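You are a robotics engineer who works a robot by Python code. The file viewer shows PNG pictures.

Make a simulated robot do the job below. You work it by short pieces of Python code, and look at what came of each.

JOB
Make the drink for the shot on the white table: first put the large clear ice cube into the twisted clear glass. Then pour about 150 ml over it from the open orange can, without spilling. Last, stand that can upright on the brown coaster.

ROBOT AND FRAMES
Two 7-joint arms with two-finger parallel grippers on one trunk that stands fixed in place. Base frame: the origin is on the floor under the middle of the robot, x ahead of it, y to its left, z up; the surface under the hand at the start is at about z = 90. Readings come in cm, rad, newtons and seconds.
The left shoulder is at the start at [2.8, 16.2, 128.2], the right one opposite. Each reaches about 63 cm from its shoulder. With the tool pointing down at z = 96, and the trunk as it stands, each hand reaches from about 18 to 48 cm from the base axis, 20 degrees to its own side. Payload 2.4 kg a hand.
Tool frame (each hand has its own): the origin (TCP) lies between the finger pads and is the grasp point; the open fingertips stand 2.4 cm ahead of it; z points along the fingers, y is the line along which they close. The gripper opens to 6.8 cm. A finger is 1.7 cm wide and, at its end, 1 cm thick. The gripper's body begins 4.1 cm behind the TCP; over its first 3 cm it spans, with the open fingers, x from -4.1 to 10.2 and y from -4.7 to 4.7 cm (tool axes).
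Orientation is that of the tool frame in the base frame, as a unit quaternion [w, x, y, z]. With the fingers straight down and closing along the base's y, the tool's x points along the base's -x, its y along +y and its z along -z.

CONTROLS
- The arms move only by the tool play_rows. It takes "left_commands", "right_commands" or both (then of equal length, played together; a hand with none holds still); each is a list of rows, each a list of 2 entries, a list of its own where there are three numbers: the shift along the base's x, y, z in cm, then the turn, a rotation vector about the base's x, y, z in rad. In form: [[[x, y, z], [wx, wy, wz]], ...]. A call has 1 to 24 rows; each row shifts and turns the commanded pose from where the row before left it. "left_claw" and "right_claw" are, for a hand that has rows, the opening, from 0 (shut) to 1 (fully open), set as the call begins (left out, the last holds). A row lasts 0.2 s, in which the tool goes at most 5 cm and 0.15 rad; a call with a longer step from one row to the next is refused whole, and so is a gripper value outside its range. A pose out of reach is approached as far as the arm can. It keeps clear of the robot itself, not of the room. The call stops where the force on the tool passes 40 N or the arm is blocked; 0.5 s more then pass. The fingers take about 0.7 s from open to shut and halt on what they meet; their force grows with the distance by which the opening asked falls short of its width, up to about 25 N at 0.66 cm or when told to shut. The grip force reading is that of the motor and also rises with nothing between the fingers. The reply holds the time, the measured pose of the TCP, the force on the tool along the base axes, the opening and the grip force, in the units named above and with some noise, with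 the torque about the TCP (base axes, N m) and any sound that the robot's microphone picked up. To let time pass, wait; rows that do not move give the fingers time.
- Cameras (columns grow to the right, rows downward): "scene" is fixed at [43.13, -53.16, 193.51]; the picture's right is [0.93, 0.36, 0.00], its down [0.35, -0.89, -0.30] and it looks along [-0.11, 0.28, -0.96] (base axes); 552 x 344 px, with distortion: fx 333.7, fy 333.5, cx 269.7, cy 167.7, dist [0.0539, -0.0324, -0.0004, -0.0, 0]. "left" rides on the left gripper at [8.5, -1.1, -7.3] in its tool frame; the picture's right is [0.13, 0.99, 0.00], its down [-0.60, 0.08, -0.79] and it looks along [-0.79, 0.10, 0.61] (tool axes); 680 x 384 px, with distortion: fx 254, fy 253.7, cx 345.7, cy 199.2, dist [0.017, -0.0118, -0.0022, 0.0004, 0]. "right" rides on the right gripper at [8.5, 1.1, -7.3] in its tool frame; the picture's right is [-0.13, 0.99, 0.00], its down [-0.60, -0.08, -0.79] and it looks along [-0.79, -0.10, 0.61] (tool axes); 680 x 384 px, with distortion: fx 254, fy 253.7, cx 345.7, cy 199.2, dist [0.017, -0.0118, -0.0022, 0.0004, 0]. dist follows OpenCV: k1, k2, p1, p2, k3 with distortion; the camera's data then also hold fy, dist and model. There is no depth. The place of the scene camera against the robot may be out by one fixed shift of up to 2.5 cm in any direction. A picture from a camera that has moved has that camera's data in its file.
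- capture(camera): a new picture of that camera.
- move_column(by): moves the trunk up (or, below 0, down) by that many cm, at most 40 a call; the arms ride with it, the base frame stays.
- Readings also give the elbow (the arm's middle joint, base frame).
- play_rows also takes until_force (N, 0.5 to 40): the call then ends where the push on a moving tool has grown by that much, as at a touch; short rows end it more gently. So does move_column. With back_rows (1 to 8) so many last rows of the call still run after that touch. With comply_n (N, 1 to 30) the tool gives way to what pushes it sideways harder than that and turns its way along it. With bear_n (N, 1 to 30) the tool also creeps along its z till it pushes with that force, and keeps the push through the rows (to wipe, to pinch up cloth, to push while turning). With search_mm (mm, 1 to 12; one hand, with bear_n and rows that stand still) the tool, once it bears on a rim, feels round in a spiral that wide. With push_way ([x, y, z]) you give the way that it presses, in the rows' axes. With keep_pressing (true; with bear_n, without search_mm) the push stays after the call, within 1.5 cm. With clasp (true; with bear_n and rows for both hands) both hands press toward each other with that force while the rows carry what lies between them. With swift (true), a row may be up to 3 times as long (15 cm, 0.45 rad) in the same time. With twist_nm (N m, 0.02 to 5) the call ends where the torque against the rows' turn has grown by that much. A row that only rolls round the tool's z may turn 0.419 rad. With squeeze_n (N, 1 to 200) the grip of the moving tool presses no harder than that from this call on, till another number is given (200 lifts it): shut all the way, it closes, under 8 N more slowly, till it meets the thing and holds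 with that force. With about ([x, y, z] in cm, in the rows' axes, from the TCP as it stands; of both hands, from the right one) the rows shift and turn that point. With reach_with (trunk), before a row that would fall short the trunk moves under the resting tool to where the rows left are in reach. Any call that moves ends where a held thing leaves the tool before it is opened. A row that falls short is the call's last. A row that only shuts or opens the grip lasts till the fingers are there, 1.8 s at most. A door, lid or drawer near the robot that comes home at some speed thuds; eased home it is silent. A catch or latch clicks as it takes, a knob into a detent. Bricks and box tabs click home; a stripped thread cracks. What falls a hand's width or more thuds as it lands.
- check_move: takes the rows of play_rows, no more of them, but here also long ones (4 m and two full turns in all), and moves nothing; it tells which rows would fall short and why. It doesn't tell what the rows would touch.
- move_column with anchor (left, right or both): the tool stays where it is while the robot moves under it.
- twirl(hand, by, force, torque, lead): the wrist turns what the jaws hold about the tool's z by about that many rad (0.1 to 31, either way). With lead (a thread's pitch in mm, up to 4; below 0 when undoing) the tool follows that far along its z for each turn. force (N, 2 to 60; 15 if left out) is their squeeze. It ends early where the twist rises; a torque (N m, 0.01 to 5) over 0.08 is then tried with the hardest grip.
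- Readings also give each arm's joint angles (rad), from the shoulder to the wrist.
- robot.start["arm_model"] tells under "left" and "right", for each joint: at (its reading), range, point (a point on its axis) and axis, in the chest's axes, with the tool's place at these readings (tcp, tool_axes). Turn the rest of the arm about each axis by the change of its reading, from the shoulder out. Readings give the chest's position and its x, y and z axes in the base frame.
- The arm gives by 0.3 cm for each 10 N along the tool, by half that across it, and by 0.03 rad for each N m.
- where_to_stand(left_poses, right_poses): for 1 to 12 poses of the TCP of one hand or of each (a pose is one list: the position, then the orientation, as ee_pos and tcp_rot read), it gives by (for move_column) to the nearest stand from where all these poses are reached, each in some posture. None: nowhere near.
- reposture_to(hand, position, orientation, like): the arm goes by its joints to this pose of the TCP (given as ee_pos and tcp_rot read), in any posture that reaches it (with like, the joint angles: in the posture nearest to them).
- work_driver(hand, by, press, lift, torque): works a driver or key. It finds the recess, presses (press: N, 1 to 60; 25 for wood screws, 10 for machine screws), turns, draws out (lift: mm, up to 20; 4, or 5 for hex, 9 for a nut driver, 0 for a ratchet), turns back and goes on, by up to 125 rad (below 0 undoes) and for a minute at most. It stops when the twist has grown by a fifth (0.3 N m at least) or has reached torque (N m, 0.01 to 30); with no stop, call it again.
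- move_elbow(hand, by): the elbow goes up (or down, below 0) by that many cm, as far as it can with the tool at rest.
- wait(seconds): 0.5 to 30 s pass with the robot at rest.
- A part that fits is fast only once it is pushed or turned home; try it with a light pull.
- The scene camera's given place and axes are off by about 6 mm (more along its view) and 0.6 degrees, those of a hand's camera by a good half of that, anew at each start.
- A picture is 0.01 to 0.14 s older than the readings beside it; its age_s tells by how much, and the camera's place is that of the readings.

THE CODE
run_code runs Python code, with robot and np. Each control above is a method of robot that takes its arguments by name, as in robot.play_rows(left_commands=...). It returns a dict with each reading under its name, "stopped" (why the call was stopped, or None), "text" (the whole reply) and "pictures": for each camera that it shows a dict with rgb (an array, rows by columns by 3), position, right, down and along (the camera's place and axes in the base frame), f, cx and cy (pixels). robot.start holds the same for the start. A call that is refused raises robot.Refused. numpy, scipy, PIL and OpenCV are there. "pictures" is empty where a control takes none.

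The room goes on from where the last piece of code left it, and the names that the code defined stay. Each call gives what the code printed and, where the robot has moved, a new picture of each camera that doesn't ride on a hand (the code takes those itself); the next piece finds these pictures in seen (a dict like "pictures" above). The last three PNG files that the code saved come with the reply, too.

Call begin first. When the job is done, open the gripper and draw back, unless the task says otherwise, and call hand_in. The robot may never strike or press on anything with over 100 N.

Request:
begin()

```text
The code runs in /workdir/runs/start0.
time: 0.0
left_ee_pos: [39.95, -1.48, 133.56]
left_tcp_rot: [-0.001, 0.001, 1.0, 0.001]
left_force: [-0.2, -0.3, -0.8]
left_torque: [0.02, 0.01, -0.02]
left_finger_gap: 6.8
left_grip_force: 0.0
left_joint angles: [2.152, -0.201, -1.59, 0.382, -1.229, 2.012, -2.485]
left_elbow: [22.1, 9.06, 140.18]
right_ee_pos: [22.89, -30.09, 126.91]
right_tcp_rot: [-0.001, 0.0, 1.0, 0.001]
right_force: [-0.8, -0.3, 0.3]
right_torque: [0.02, -0.02, 0.02]
right_finger_gap: 6.8
right_grip_force: 0.1
right_joint angles: [0.34, 2.08, 0.049, 2.046, 2.178, -1.662, 0.436]
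right_elbow: [1.71, -36.95, 140.16]
trunk travel left (down, up): [-49.5, 35.5]
chest position: [1.29, -0.25, 128.18]
chest axes: [[0.9994, 0.0001, -0.0349], [0.0, 1.0, 0.0024], [0.0349, -0.0024, 0.9994]]
at 0 s; pictures: scene
```

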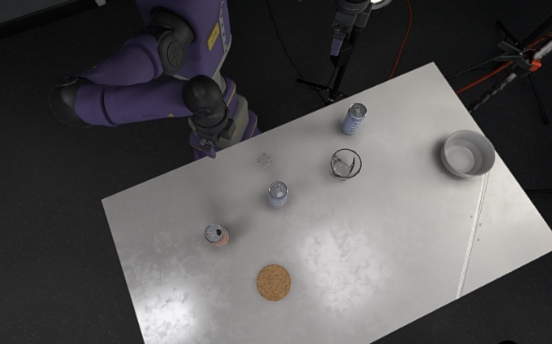

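```python
import numpy as np, cv2
from PIL import Image
print(robot.start.keys())
print(robot.start['arm_model'])
print({k:v for k,v in robot.start['pictures']['scene'].items() if k!='rgb'})
def save(pic,name,scale=2,crop=None):
    im=pic['rgb'] if isinstance(pic,dict) else pic
    if crop: im=im[crop[1]:crop[3],crop[0]:crop[2]]
    im=cv2.resize(im,None,fx=scale,fy=scale,interpolation=cv2.INTER_CUBIC)
    Image.fromarray(im).save(name)
sc=robot.start['pictures']['scene']
save(sc,'scene.png',4,(170,80,400,320))
L=robot.capture(camera='left'); R=robot.capture(camera='right')
print(L['text'])
print({k:v for k,v in L['pictures']['left'].items() if k!='rgb'})
save(L['pictures']['left'],'l.png');save(R['pictures']['right'],'r.png')
```

```text
dict_keys(['stopped', 'text', 'time', 'left_ee_pos', 'left_tcp_rot', 'left_force', 'left_torque', 'left_finger_gap', 'left_grip_force', 'left_joint angles', 'left_elbow', 'right_ee_pos', 'right_tcp_rot', 'right_force', 'right_torque', 'right_finger_gap', 'right_grip_force', 'right_joint angles', 'right_elbow', 'trunk travel left (down, up)', 'chest position', 'chest axes', 'pictures', 'arm_model'])
{'left': {'at': [2.15112, -0.20141, -1.59052, 0.38223, -1.22906, 2.01149, -2.48552], 'range': [[-1.15192, 2.96706], [-0.40143, 2.56563], [-2.56563, 2.56563], [0.03491, 2.51327], [-2.86234, 2.86234], [-2.00713, 2.00713], [-3.00197, 3.00197]], 'point': [[1.52, 10.41, 0.0], [1.53, 16.53, -0.02], [7.39, 15.1, 3.86], [20.67, 9.2, 12.59], [26.79, 7.5, 16.64], [37.3, -0.75, 23.48], [37.51, -0.77, 17.98]], 'axis': [[-0.0001, -1.0, 0.0024], [-0.5514, 0.002, 0.8342], [-0.8174, 0.1988, -0.5407], [0.5546, 0.0173, -0.8319], [-0.7001, 0.55, -0.4553], [0.6095, 0.7925, 0.0201], [-0.0376, 0.0037, 0.9993]], 'slides': [False, False, False, False, False, False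, False], 'tcp': [37.93, -0.81, 6.89], 'tool_axes': [[-0.9993, -0.0001, -0.0376], [0.0, 1.0, -0.0037], [0.0376, -0.0037, -0.9993]]}, 'right': {'at': [0.33982, 2.08096, 0.04835, 2.04622, 2.17904, -1.66155, 0.43563], 'range': [[-1.15192, 2.96706], [-0.40143, 2.56563], [-2.56563, 2.56563], [0.03491, 2.51327], [-2.86234, 2.86234], [-2.00713, 2.00713], [-3.00197, 3.00197]], 'point': [[1.52, -9.81, 0.05], [1.52, -15.92, 0.06], [0.34, -22.18, 3.37], [0.01, -36.71, 12.09], [7.09, -35.73, 14.49], [20.59, -29.42, 16.33], [20.8, -29.44, 10.83]], 'axis': [[-0.0001, -1.0, 0.0024], [-0.9416, -0.0007, -0.3367], [-0.1645, -0.8716, 0.4618], [-0.339, 0.4896, 0.8033], [0.8988, 0.4207, 0.1229], [0.4217, -0.9065, 0.0191], [0.0374, -0.0037, -0.9993]], 'slides': [False, False, False, False, False, False, False], 'tcp': [21.21, -29.48, -0.26], 'tool_axes': [[-0.9993, -0.0002, -0.0374], [-0.0001, 1.0, -0.0037], [0.0374, -0.0037, -0.9993]]}}
{'position': array([ 43.13, -53.16, 193.51]), 'right': array([0.9315, 0.3637, 0.    ]), 'down': array([ 0.3474, -0.8898, -0.2958]), 'along': array([-0.1076,  0.2756, -0.9552]), 'f': 333.7, 'cx': 269.7, 'cy': 167.7, 'fy': 333.5, 'dist': array([ 0.0539, -0.0324, -0.0004, -0.    ,  0.    ]), 'model': 'radial', 'age_s': 0.035}
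taken
{'position': array([ 31.21,  -2.6 , 140.86]), 'right': array([-0.1292,  0.9916,  0.0012]), 'down': array([0.605 , 0.0778, 0.7924]), 'along': array([ 0.7857,  0.1031, -0.61  ]), 'f': 254.0, 'cx': 345.7, 'cy': 199.2, 'fy': 253.7, 'dist': array([ 0.017 , -0.0118, -0.0022,  0.0004,  0.    ]), 'model': 'radial', 'age_s': 0.03}
at 0 s; pictures: scene.png, l.png, r.png
```

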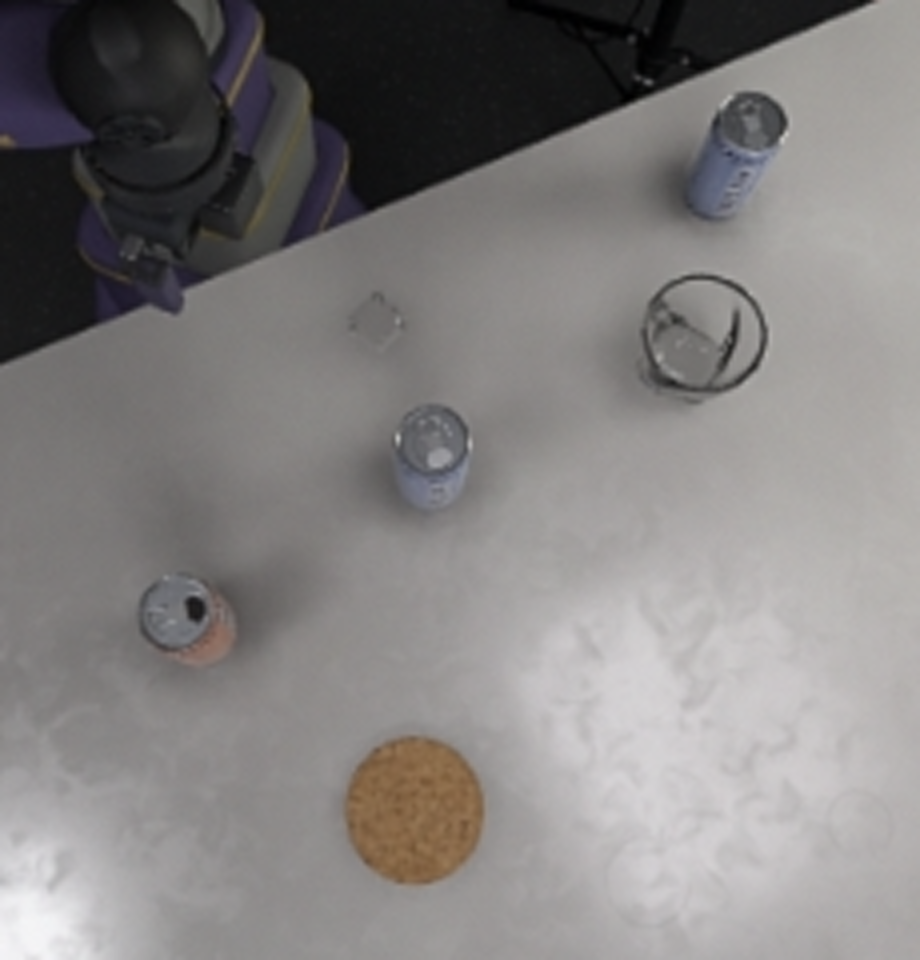

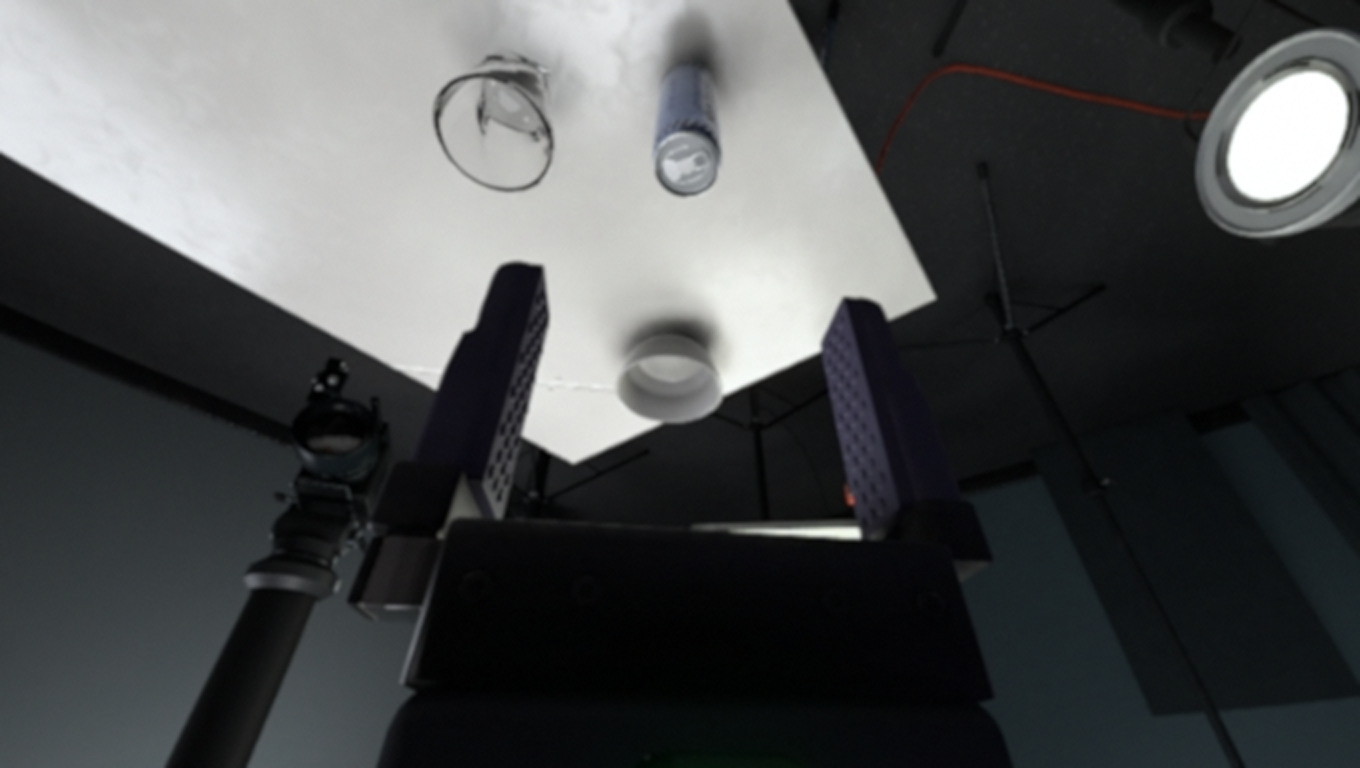

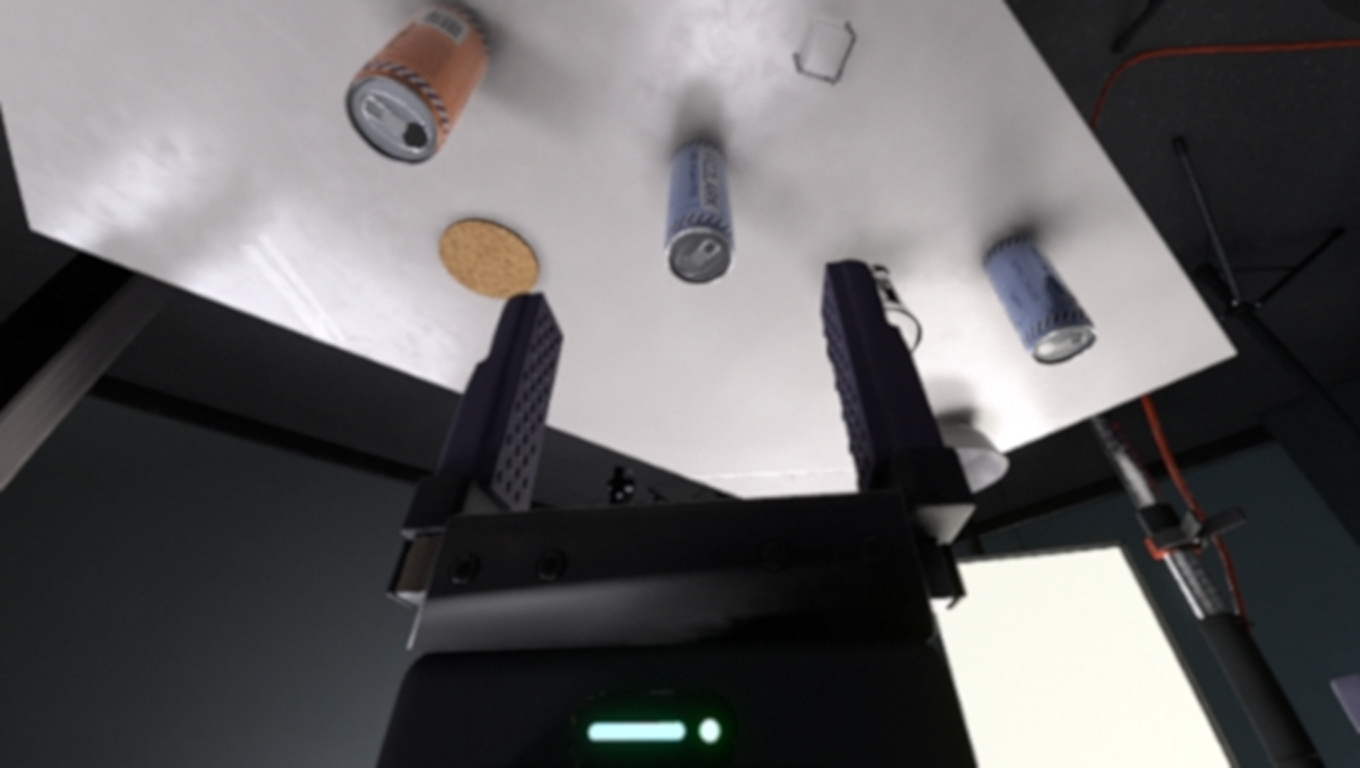

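```python
from scipy.spatial.transform import Rotation as Rot
def K(p): return np.array([[p['f'],0,p['cx']],[0,p.get('fy',p['f']),p['cy']],[0,0,1.]])
def ray(p,u,v):
    x,y=cv2.undistortPoints(np.array([[[u,v]]],float),K(p),np.array(p['dist'],float))[0,0]
    d=x*p['right']+y*p['down']+p['along']; return np.array(p['position'],float),d/np.linalg.norm(d)
def onz(p,u,v,z):
    o,d=ray(p,u,v); return o+d*(z-o[2])/d[2]
def proj(p,P):
    P=np.atleast_2d(P).astype(float)-p['position']
    C=np.stack([P@p['right'],P@p['down'],P@p['along']],1)
    return cv2.projectPoints(C,np.zeros(3),np.zeros(3),K(p),np.array(p['dist'],float))[0][:,0]
def tri(obs):
    A=np.zeros((3,3));b=np.zeros(3);rs=[]
    for p,u,v in obs:
        o,d=ray(p,u,v);M=np.eye(3)-np.outer(d,d);A+=M;b+=M@o;rs.append((o,d))
    X=np.linalg.solve(A,b)
    return X.round(2),[round(np.linalg.norm(np.cross(X-o,d)),2) for o,d in rs]
l0=L['pictures']['left'];r0=R['pictures']['right']
def s4(x,y): return (sc,170+(x+.5)/4-.5,80+(y+.5)/4-.5)
def h2(p,x,y): return (p,(x+.5)/2-.5,(y+.5)/2-.5)
print('orange top',tri([s4(177,612),h2(r0,393,118)]))
print('orange hole',tri([s4(195,608),h2(r0,414,134)]))
print('blue1 top',tri([s4(433,441),h2(r0,699,254)]))
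print('blue2 top',tri([s4(752,122),h2(r0,1063,343),h2(l0,687,163)]))
print('glass top',tri([s4(705,334),h2(l0,493,130)]))
print('coaster',tri([s4(415,810),h2(r0,489,258)]))
print('ice',tri([s4(377,321),h2(r0,825,52)]))
for u,v in [(102,199),(434,62),(552,225),(144,343)]: print(onz(sc,u,v,90))
print('bowl',onz(sc,467,153,96))
save(r0,'r.png',5,(150,0,470,160))
save(l0,'l.png',6,(190,0,380,110))
```

```text
orange top (array([ 25.82, -49.01, 101.82]), [np.float64(0.51), np.float64(0.51)])
orange hole (array([ 26.85, -48.3 , 101.83]), [np.float64(0.53), np.float64(0.53)])
blue1 top (array([ 37.53, -31.73, 102.61]), [np.float64(0.44), np.float64(0.44)])
blue2 top (array([ 50.95,  -0.57, 102.95]), [np.float64(0.17), np.float64(0.18), np.float64(0.2)])
glass top (array([ 53.  , -16.04,  97.99]), [np.float64(0.16), np.float64(0.16)])
coaster (array([ 45.46, -55.27,  88.57]), [np.float64(0.36), np.float64(0.36)])
ice (array([ 29.18, -21.74,  92.57]), [np.float64(0.53), np.float64(0.53)])
[-13.55055103 -51.86738918  90.        ]
[71.43626477 34.40598268 90.        ]
[117.50075671  -9.19813563  90.        ]
[ 17.61796726 -83.0164918   90.        ]
bowl [86.60299296  1.27241472 96.        ]
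at 0 s; pictures: r.png, l.png
```

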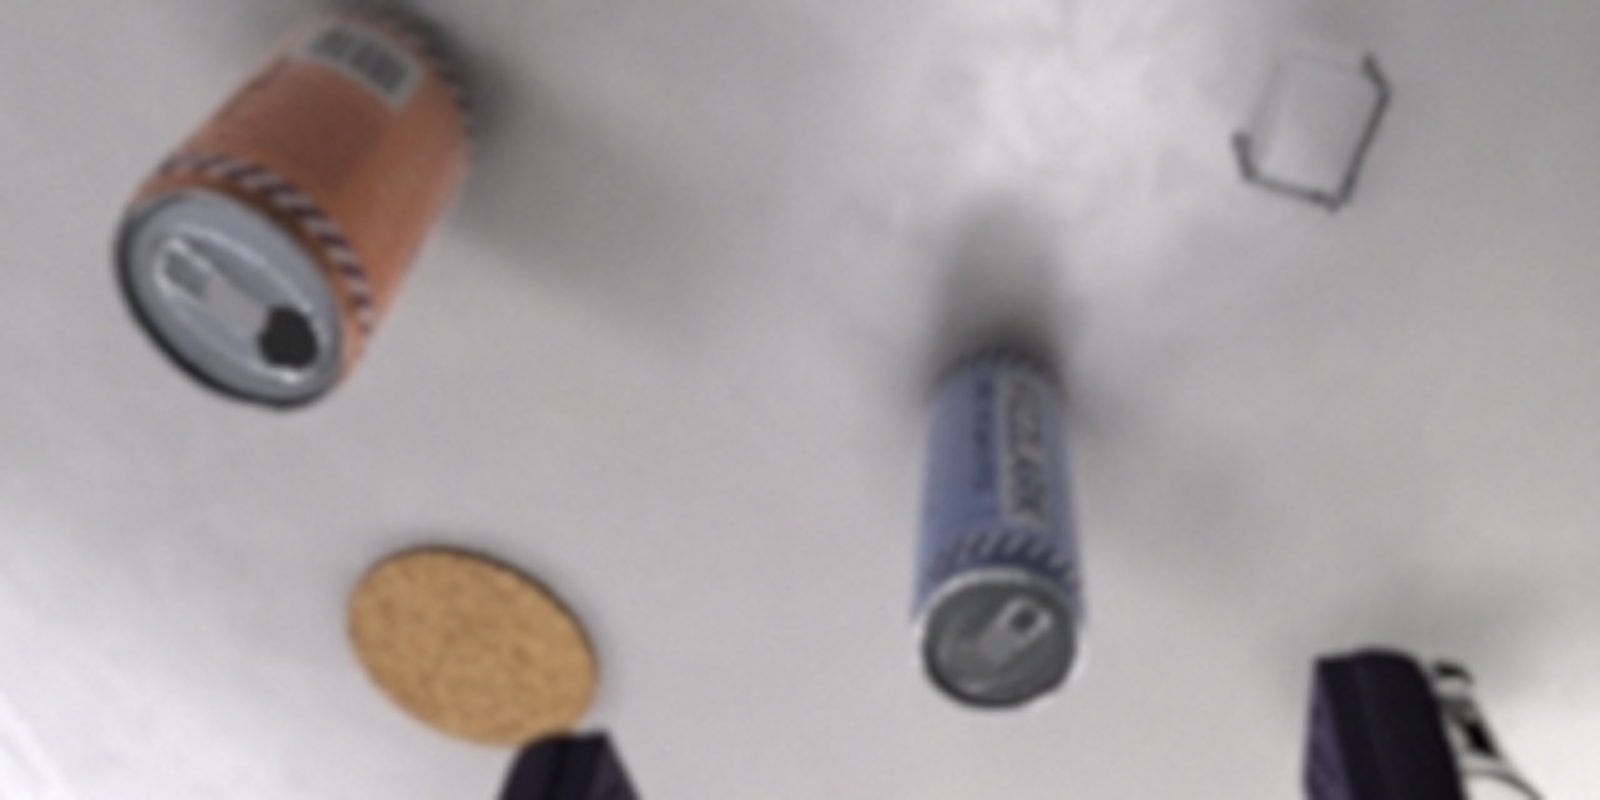

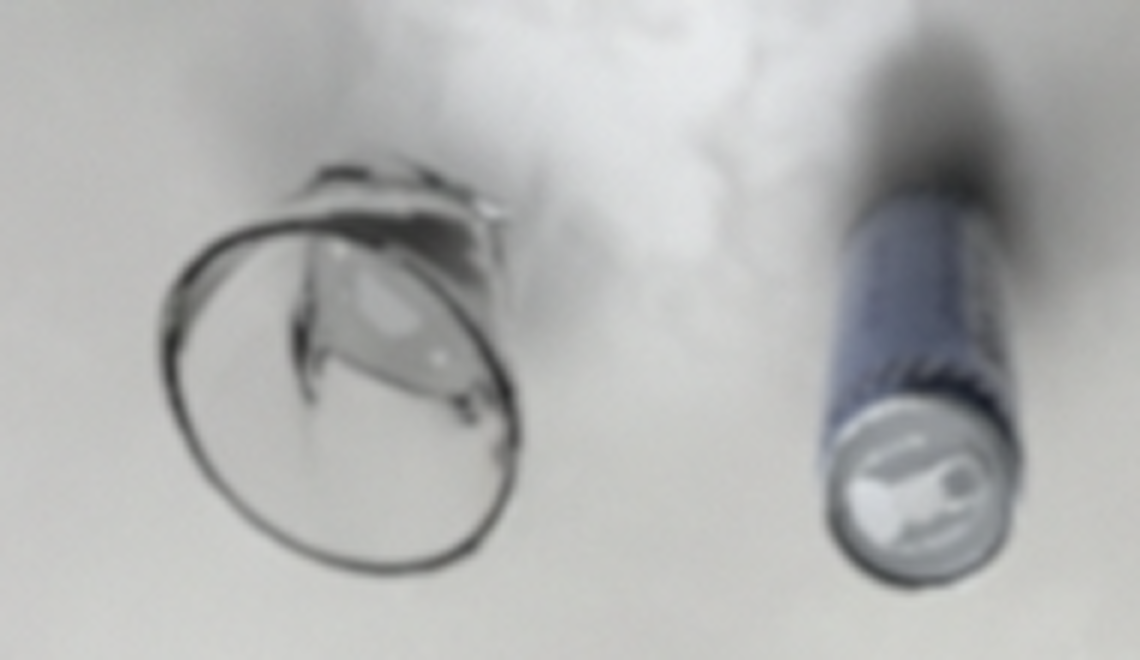

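```python
import time
ST={'r':robot.start}
def upd(r):
    if 'right_ee_pos' in r: ST['r']=r
    return r
def q2R(q): return Rot.from_quat([q[1],q[2],q[3],q[0]])
def R2q(Rr):
    x,y,z,w=Rr.as_quat(); return [float(w),float(x),float(y),float(z)]
def pose(h):
    r=ST['r']; return np.array(r[h+'_ee_pos'],float),q2R(r[h+'_tcp_rot'])
def ori(az,pitch,roll=0):
    # tool z at azimuth az, pitched down by pitch; roll 0: camera (tool x) on the upper side
    a,p=np.radians([az,pitch])
    z=np.array([np.cos(a)*np.cos(p),np.sin(a)*np.cos(p),-np.sin(p)])
    x=np.array([np.cos(a)*np.sin(p),np.sin(a)*np.sin(p),np.cos(p)])
    y=np.cross(z,x)
    return Rot.from_matrix(np.stack([x,y,z],1))*Rot.from_rotvec([0,0,np.radians(roll)])
def mkrows(p0,R0,p1,R1,v=3.0,w=0.1,ease=True):
    dp=np.array(p1,float)-p0; dw=(R1*R0.inv()).as_rotvec()
    n=int(max(1,np.ceil(np.linalg.norm(dp)/v),np.ceil(np.linalg.norm(dw)/w)))
    if ease and n>=2:
        wts=np.array([.25,.6]+[1]*(n-1)+[.6,.25]); 
    else: wts=np.ones(n)
    wts=wts/wts.sum()
    return [[(dp*k).tolist(),(dw*k).tolist()] for k in wts]
def brief(r,h):
    print(h,'t',r['time'],'pos',r[h+'_ee_pos'],'q',r[h+'_tcp_rot'],'F',r[h+'_force'],'T',r[h+'_torque'],'gap',r[h+'_finger_gap'],'grip',r[h+'_grip_force'],'\n   J',r[h+'_joint angles'],'elbow',r[h+'_elbow'],'chest',r['chest position'],'stopped',r['stopped'])
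def play(h,rows,claw=None,quiet=False,**kw):
    for i in range(0,len(rows),24):
        a={h+'_commands':rows[i:i+24]}
        if claw is not None: a[h+'_claw']=claw
        r=upd(robot.play_rows(**a,**kw))
        if r['stopped']: print(r['text']); break
    if not quiet: brief(r,h)
    return r
def goto(h,p1,R1=None,v=3.0,w=0.1,claw=None,quiet=False,**kw):
    p0,R0=pose(h)
    if R1 is None: R1=R0
    return play(h,mkrows(p0,R0,p1,R1,v,w),claw,quiet,**kw)
def chk(h,wps):
    p0,R0=pose(h); rows=[]
    for p1,R1 in wps:
        p1=np.array(p1,float)
        rows.append([(p1-p0).tolist(),(R1*R0.inv()).as_rotvec().tolist()]); p0,R0=p1,R1
    r=robot.check_move(**{h+'_commands':rows}); print(r['text']); return r
def cap(c): return robot.capture(camera=c)['pictures'][c]
def P7(p,Rr): return [float(x) for x in p]+R2q(Rr)
Rdown=q2R([0,0,1,0])
for s in [1,1,1,5,5,5]:
    r=upd(robot.wait(seconds=s)); print(s,r['right_force'],r['right_torque'],r['left_force'])
print(r['text'])
print(robot.where_to_stand(right_poses=[P7([29,-21.7,93],Rdown),P7([53,-16,96],Rdown),P7([53,-16,108],Rdown)])['text'])
print(robot.where_to_stand(left_poses=[P7([29,-21.7,93],Rdown),P7([53,-16,96],Rdown),P7([53,-16,108],Rdown)])['text'])
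for pit in [0,15,30,45]:
    print(pit,robot.where_to_stand(right_poses=[P7([25.8,-49,96],ori(-55,pit)),P7([45.5,-55.3,96],ori(-42,pit))])['text'])
```

```text
1 [0.9, -0.7, 0.1] [0.02, 0.01, 0.02] [-0.7, 1.1, -0.9]
1 [0.8, 0.0, -0.2] [0.0, -0.03, 0.02] [-0.3, -0.9, 0.2]
1 [0.1, 0.4, -0.3] [0.02, 0.0, -0.02] [-0.7, -0.4, -0.7]
5 [0.1, 0.8, 0.5] [-0.04, -0.02, -0.01] [0.2, 0.2, 0.9]
5 [-0.6, -0.4, -0.3] [-0.01, -0.01, -0.03] [0.1, 0.4, 0.3]
5 [0.0, 0.4, -0.4] [-0.01, -0.03, 0.0] [0.6, 0.5, 0.5]
time: 18.0
left_ee_pos: [39.91, -1.47, 133.54]
left_tcp_rot: [-0.001, 0.001, 1.0, 0.001]
left_force: [0.6, 0.5, 0.5]
left_mean force: [0.11, 0.04, -0.02]
left_torque: [0.02, 0.0, -0.01]
left_finger_gap: 6.8
left_grip_force: 0.1
left_joint angles: [2.15, -0.197, -1.59, 0.393, -1.227, 2.012, -2.48]
left_elbow: [22.33, 8.92, 140.08]
right_ee_pos: [22.9, -30.07, 126.94]
right_tcp_rot: [-0.001, 0.0, 1.0, 0.001]
right_force: [0.0, 0.4, -0.4]
right_mean force: [0.01, -0.12, -0.08]
right_torque: [-0.01, -0.03, 0.0]
right_finger_gap: 6.8
right_grip_force: 0.0
right_joint angles: [0.337, 2.082, 0.051, 2.044, 2.182, -1.662, 0.435]
right_elbow: [1.71, -36.95, 140.16]
trunk travel left (down, up): [-49.5, 35.5]
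chest position: [1.29, -0.25, 128.18]
chest axes: [[0.9994, 0.0001, -0.0349], [0.0, 1.0, 0.0024], [0.0349, -0.0024, 0.9994]]
by: None
by: None
0 by: -40.0
15 by: -30.0
30 by: -30.0
45 by: None
at 18 s; pictures: scene
```

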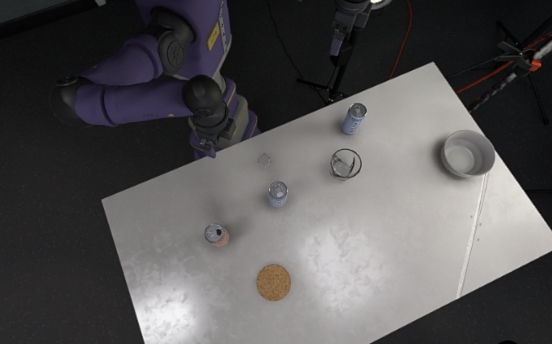

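```python
chk('right',[([30,-24,118],Rdown),([30,-22,108],Rdown)])
goto('right',[32,-24,118],Rdown)
r1=cap('right'); save(r1,'r1.png')
goto('right',[28,-21,106],Rdown)
r2=cap('right'); save(r2,'r2.png')
```

```text
every row is in reach
right t 20.6 pos [32.01, -23.98, 118.06] q [-0.001, 0.0, 1.0, 0.001] F [0.5, 0.5, 0.9] T [0.03, -0.01, 0.0] gap 6.8 grip 0.0 
   J [-0.435, 2.318, 0.372, 1.946, 2.142, -1.168, 0.572] elbow [12.65, -33.01, 142.16] chest [1.38, -0.3, 128.28] stopped None
right t 22.7 pos [27.93, -20.88, 106.16] q [0.001, 0.0, 1.0, -0.001] F [-1.4, 0.2, 0.1] T [-0.01, -0.01, -0.01] gap 6.8 grip 0.1 
   J [-0.778, 2.325, 0.335, 2.208, 1.658, -0.798, 1.038] elbow [16.82, -33.06, 138.07] chest [1.39, -0.29, 128.23] stopped None
at 23 s; pictures: scene, r1.png, r2.png
```

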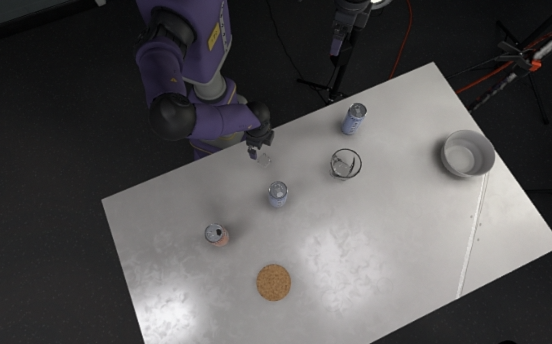

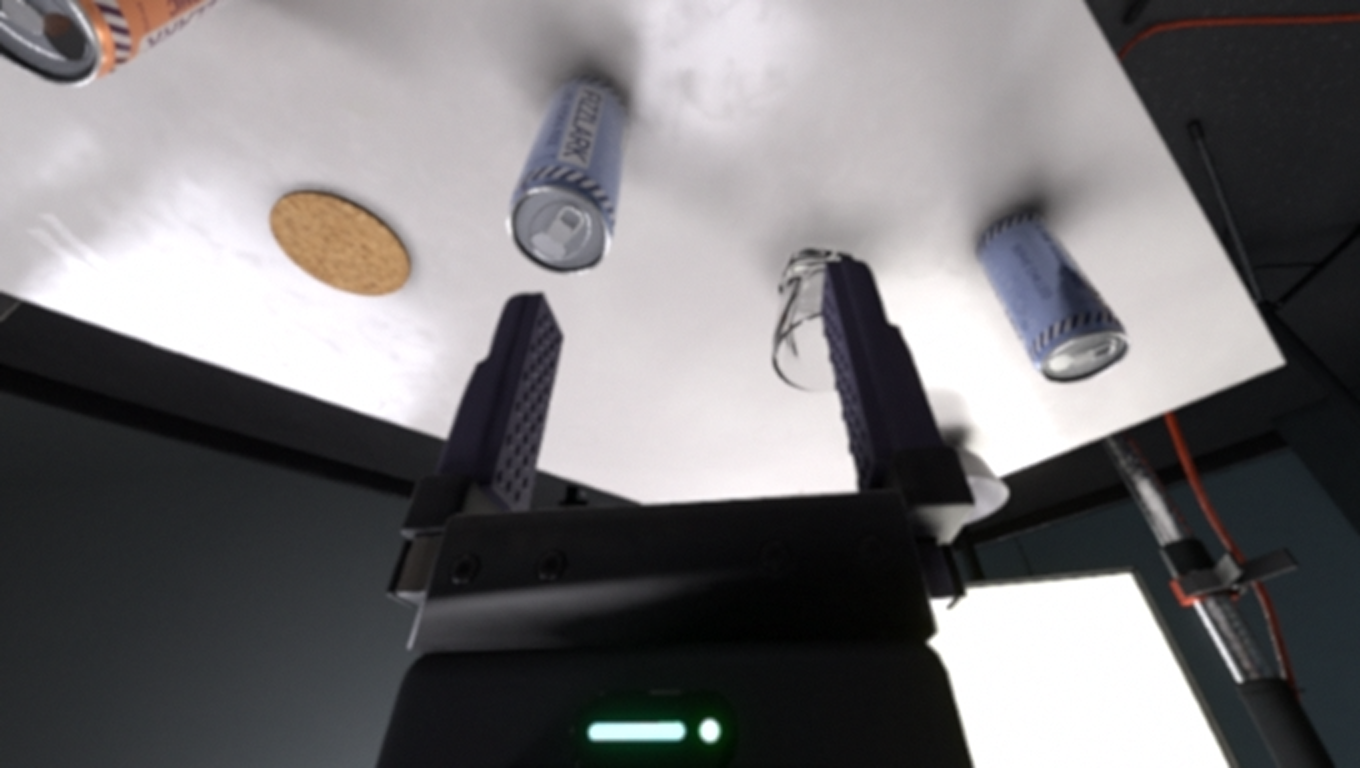

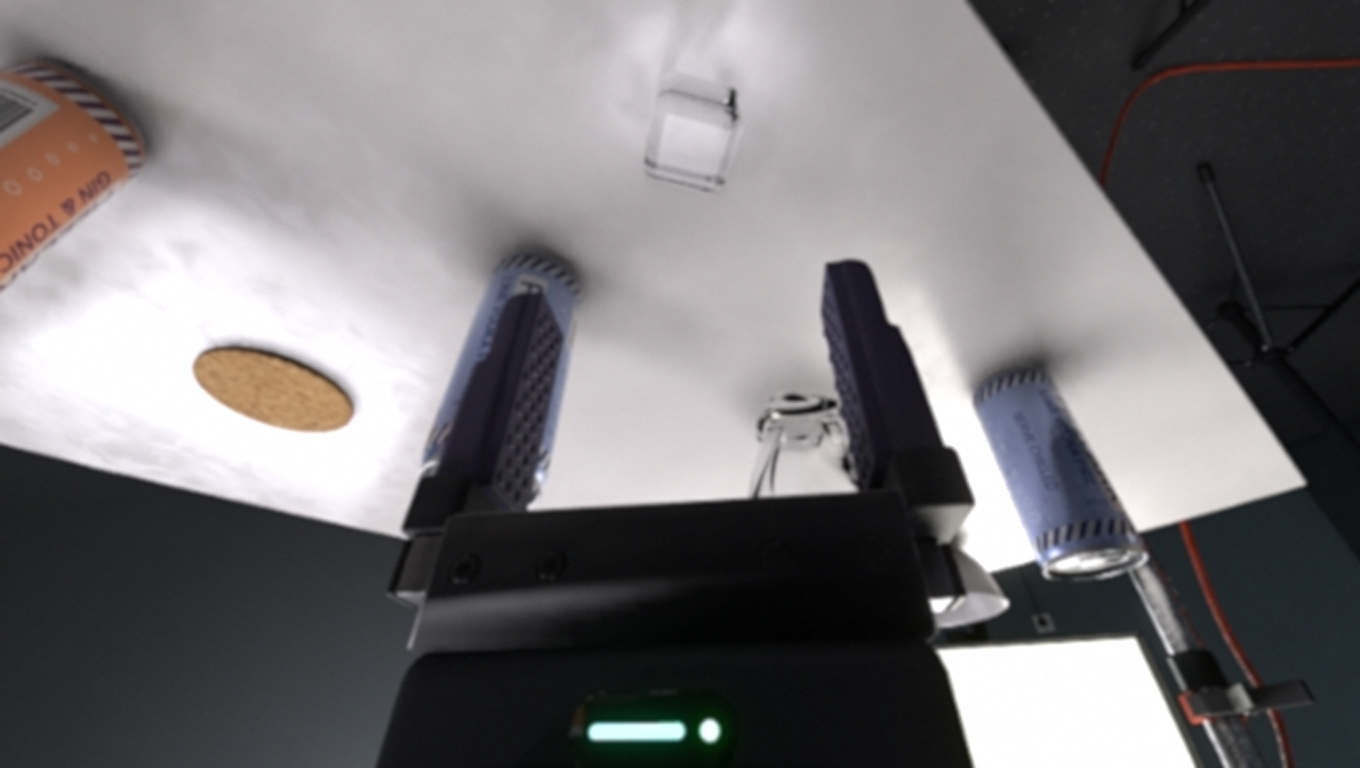

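```python
AM=robot.start['arm_model']
def chestT(r=None):
    r=r or ST['r']; return np.array(r['chest position'],float),np.array(r['chest axes'],float).T
def fk(h,q,ch=None):
    m=AM[h]; Rm=np.eye(3); t=np.zeros(3); pts=[];axs=[]
    for i in range(7):
        a=np.array(m['axis'][i]);a=a/np.linalg.norm(a);p=np.array(m['point'][i])
        pts.append(Rm@p+t);axs.append(Rm@a)
        Ri=Rot.from_rotvec(a*(q[i]-m['at'][i])).as_matrix()
        t=t+Rm@(p-Ri@p);Rm=Rm@Ri
    c,C=ch or chestT()
    return c+C@(Rm@np.array(m['tcp'])+t), C@Rm@np.array(m['tool_axes']).T, np.array(pts)@C.T+c, np.array(axs)@C.T
p,Rm,pts,axs=fk('right',ST['r']['right_joint angles']);print(p,Rm.round(3),pts.round(1))
goto('right',[23,-17,103],Rdown)
r3=cap('right'); save(r3,'r3.png')
save(r2,'r2z.png',10,(300,20,400,110))
```

```text
[ 27.50141421 -20.74456287 106.31244258] [[-1.    -0.002  0.007]
 [-0.002  1.    -0.004]
 [-0.007 -0.004 -1.   ]] [[  2.9 -10.1 128.2]
 [  2.9 -16.2 128.2]
 [  6.5 -21.4 131.6]
 [ 16.9 -33.1 138.1]
 [ 21.9 -29.9 133.4]
 [ 27.4 -20.7 122.9]
 [ 27.4 -20.7 117.4]]
right t 24.2 pos [22.85, -17.01, 102.88] q [0.001, 0.0, 1.0, -0.001] F [-0.8, -0.3, -0.8] T [0.02, 0.02, -0.02] gap 6.8 grip 0.0 
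   J [-0.984, 2.377, 0.429, 2.414, 1.262, -0.803, 1.545] elbow [19.3, -31.92, 135.5] chest [1.33, -0.16, 128.04] stopped None
at 24 s; pictures: scene, r3.png, r2z.png
```

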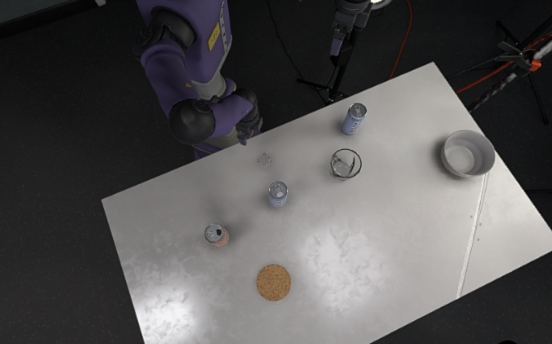

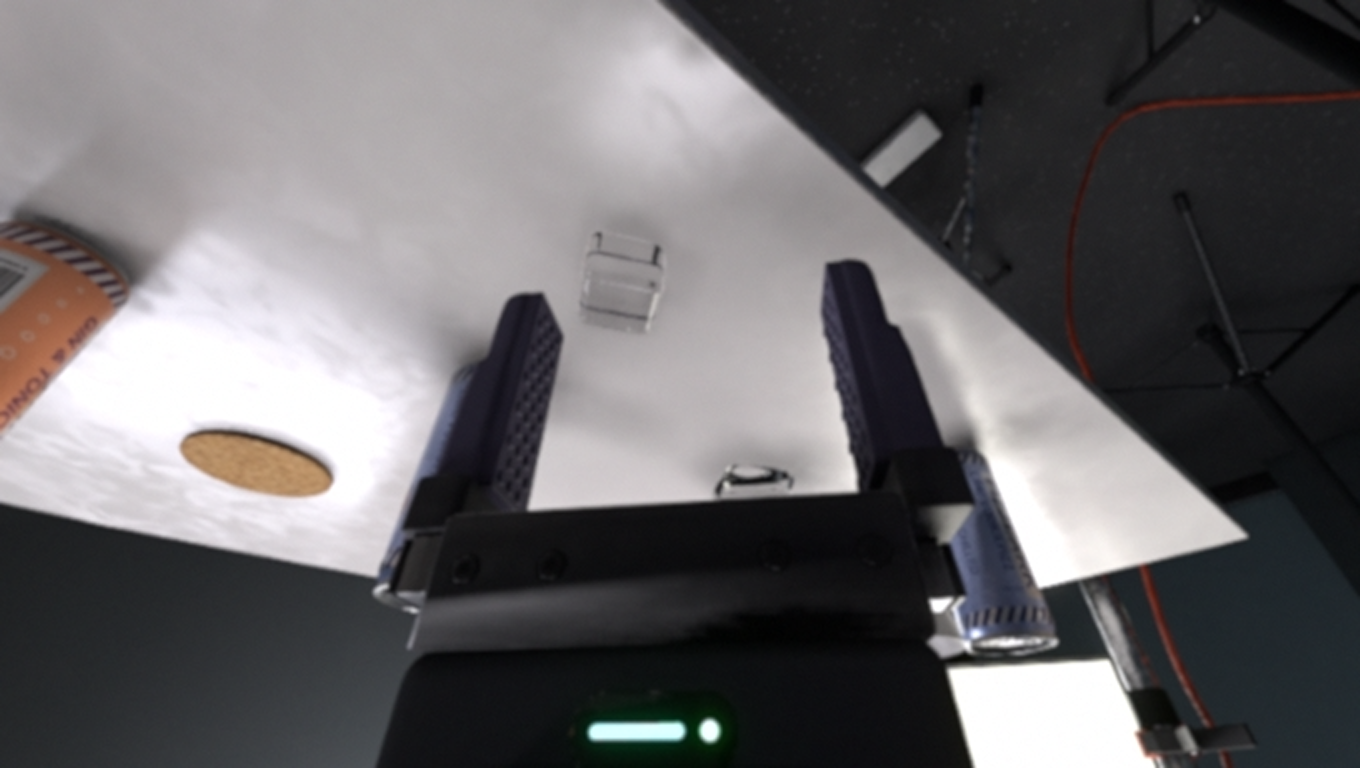

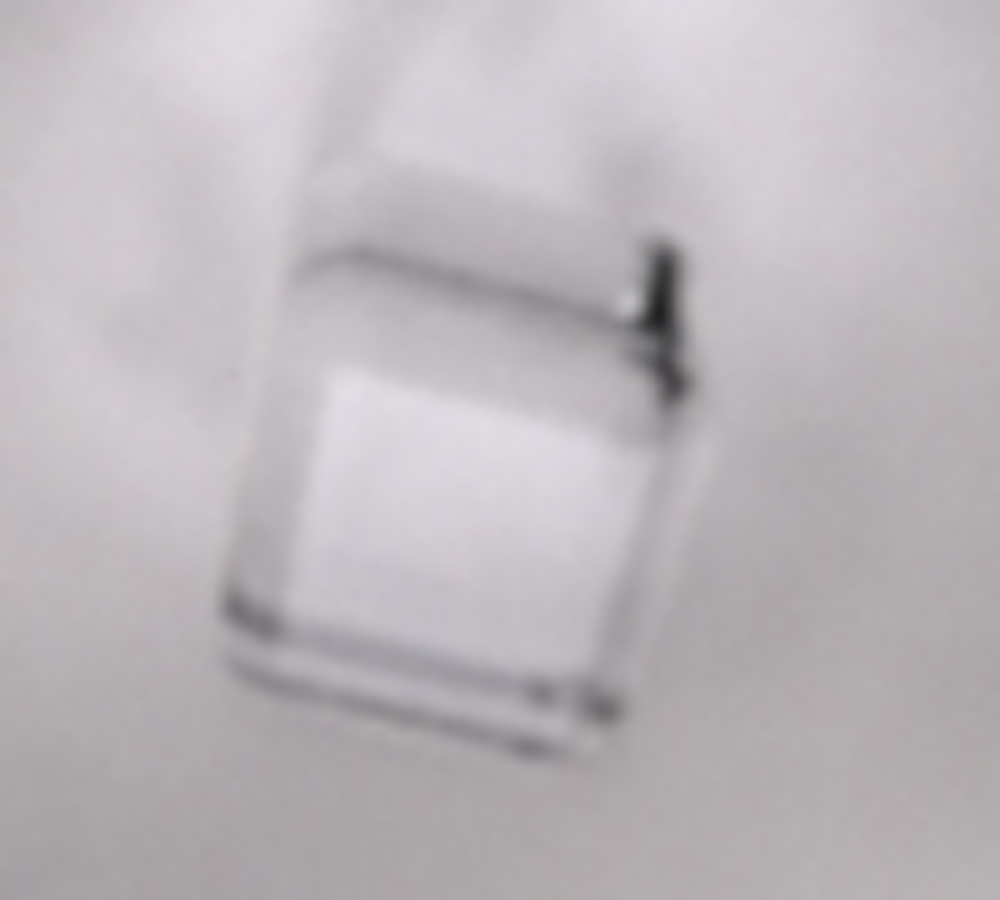

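```python
from scipy.optimize import least_squares
print('corner',tri([h2(r0,1238,353),h2(r1,1285,363),h2(r2,1306,484),h2(r3,1247,537),h2(l0,937,297)]))
def coaster_pts(p):
    im=p['rgb'].astype(float); hsv=cv2.cvtColor(p['rgb'],cv2.COLOR_RGB2HSV)
    m=((hsv[...,0]>13)&(hsv[...,0]<25)&(hsv[...,1]>55)&(hsv[...,2]>80)).astype(np.uint8)
    cs,_=cv2.findContours(m,cv2.RETR_EXTERNAL,cv2.CHAIN_APPROX_NONE)
    return max(cs,key=cv2.contourArea)[:,0].astype(float)
def rays(p,uv):
    xy=cv2.undistortPoints(np.array(uv,float)[:,None],K(p),np.array(p['dist'],float))[:,0]
    return xy[:,:1]*p['right']+xy[:,1:]*p['down']+p['along']
def onzs(p,uv,z):
    d=rays(p,uv);o=np.array(p['position']);return o+d*((z-o[2])/d[:,2])[:,None]
def fitcircle(obs,x0):
    def f(x):
        res=[]
        th=np.linspace(0,2*np.pi,720)
        C=np.stack([x[0]+x[3]*np.cos(th),x[1]+x[3]*np.sin(th),x[2]+0*th],1)
        for p,uv in obs:
            pr=proj(p,C); uv=np.array(uv,float)
            i=np.argmin(((uv[:,None]-pr[None])**2).sum(2),1)
            t=pr[(i+1)%720]-pr[i-1]; t/=np.linalg.norm(t,axis=1)[:,None]+1e-9
            d=uv-pr[i]; res.append(d[:,0]*t[:,1]-d[:,1]*t[:,0])
        return np.concatenate(res)
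    s=least_squares(f,x0,loss='soft_l1',diff_step=1e-4); return s.x.round(2),np.sqrt(np.mean(s.fun**2)).round(2)
print('coaster',fitcircle([(p,coaster_pts(p)) for p in (r0,r1,r2,r3)],[45,-55,90,5]))
def z10(p,x0,y0,x,y,s=10): return (p,x0+(x+.5)/s-.5,y0+(y+.5)/s-.5)
print(tri([z10(r2,300,20,225,670),h2(r3,579,322)]),tri([z10(r2,300,20,600,770),h2(r3,650,335)]))
print(tri([z10(r2,300,20,310,260),h2(r3,587,250)]),tri([z10(r2,300,20,700,350),h2(r3,667,267)]))
print(tri([z10(r2,300,20,350,160),h2(r3,592,230)]),tri([z10(r2,300,20,680,235),h2(r3,662,244)]))
save(r3,'r3z.png',10,(270,100,360,180))
```

```text
corner (array([72.01, 34.87, 89.45]), [np.float64(0.11), np.float64(0.11), np.float64(0.3), np.float64(0.13), np.float64(0.48)])
coaster (array([ 45.04, -54.26,  90.12,   4.76]), np.float64(0.52))
(array([ 30.28, -23.31,  92.81]), [np.float64(0.01), np.float64(0.01)]) (array([ 31.73, -20.24,  92.6 ]), [np.float64(0.04), np.float64(0.04)])
(array([ 28.  , -22.38,  90.71]), [np.float64(0.13), np.float64(0.13)]) (array([ 29.23, -19.09,  90.72]), [np.float64(0.08), np.float64(0.08)])
(array([ 27.56, -22.05,  89.95]), [np.float64(0.19), np.float64(0.19)]) (array([ 28.71, -19.22,  89.7 ]), [np.float64(0.03), np.float64(0.03)])
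at 24 s; pictures: r3z.png
```

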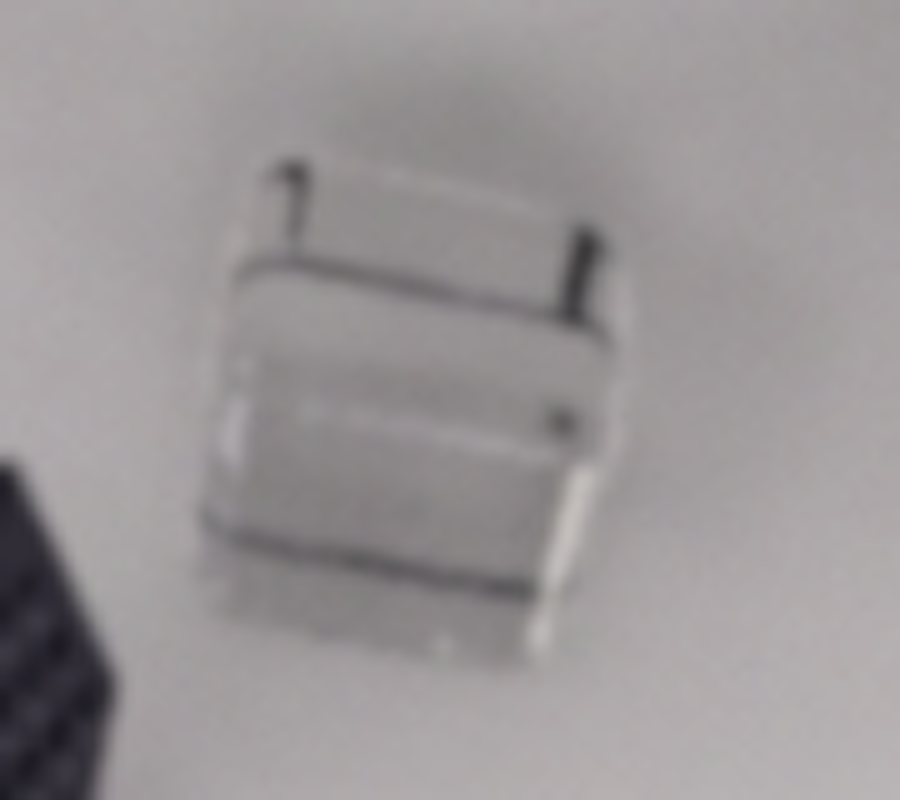

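```python
def drawlines(p,polys,name,scale=4,crop=None,col=(255,0,0)):
    im=p['rgb']; x0=y0=0
    if crop: im=im[crop[1]:crop[3],crop[0]:crop[2]];x0,y0=crop[:2]
    im=cv2.resize(im,None,fx=scale,fy=scale,interpolation=cv2.INTER_CUBIC).copy()
    for P in polys:
        uv=(proj(p,P)-[x0,y0]+.5)*scale-.5
        cv2.polylines(im,[np.round(uv*16).astype(np.int32)],False,col,1,cv2.LINE_AA,4)
    if name: Image.fromarray(im).save(name)
    return im
def cube(c,s,Rr):
    import itertools
    V=np.array(list(itertools.product([-1,1],repeat=3)))*s/2
    return [Rr.apply(V[[i,j]])+c for i in range(8) for j in range(i) if np.isclose(np.abs(V[i]-V[j]).sum(),s)]
def circ(c,r,n=(0,0,1)):
    n=np.array(n,float);n/=np.linalg.norm(n);a=np.cross(n,[0.3,1,0.1]);a/=np.linalg.norm(a);b=np.cross(n,a)
    th=np.linspace(0,2*np.pi,73)[:,None];return np.array(c)+r*(np.cos(th)*a+np.sin(th)*b)
cb=cube(np.array([29.55,-21.2,91.3]),3.25,Rot.from_euler('z',-24,degrees=True))
a=drawlines(r2,cb,None,6,(300,20,400,110));b=drawlines(r3,cb,None,6,(270,95,370,185));c=drawlines(r0,cb,None,6,(360,0,460,90))
Image.fromarray(np.hstack([a,b,c])).save('cube.png')
goto('right',[28,-24,124],Rdown)
r=upd(robot.move_column(by=-10)); print(r['text'])
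```

```text
right t 26.8 pos [28.04, -23.99, 123.97] q [0.001, -0.001, 1.0, 0.0] F [0.2, 0.3, -0.4] T [0.01, 0.03, 0.01] gap 6.8 grip 0.2 
   J [-0.201, 2.171, 0.468, 2.033, 2.166, -1.463, 0.642] elbow [7.99, -35.1, 141.79] chest [1.32, -0.2, 128.02] stopped None
time: 28.6
left_ee_pos: [39.78, -1.4, 123.59]
left_tcp_rot: [-0.001, 0.001, 1.0, 0.001]
left_force: [-0.3, -0.7, 0.6]
left_torque: [-0.06, 0.03, -0.03]
left_finger_gap: 6.8
left_grip_force: 0.0
left_joint angles: [2.166, -0.101, -1.478, 0.607, -1.278, 2.012, -2.34]
left_elbow: [23.95, 11.21, 130.16]
right_ee_pos: [28.08, -24.06, 114.05]
right_tcp_rot: [0.0, 0.0, 1.0, -0.001]
right_force: [0.5, 0.5, -0.1]
right_torque: [0.02, -0.02, 0.02]
right_finger_gap: 6.8
right_grip_force: 0.0
right_joint angles: [-0.11, 2.183, 0.415, 2.068, 2.185, -1.445, 0.642]
right_elbow: [8.37, -35.2, 132.22]
trunk travel left (down, up): [-39.5, 45.5]
chest position: [2.19, -0.25, 118.21]
chest axes: [[0.9976, 0.0001, -0.0693], [0.0, 1.0, 0.002], [0.0693, -0.002, 0.9976]]
at 29 s; pictures: scene, cube.png
```

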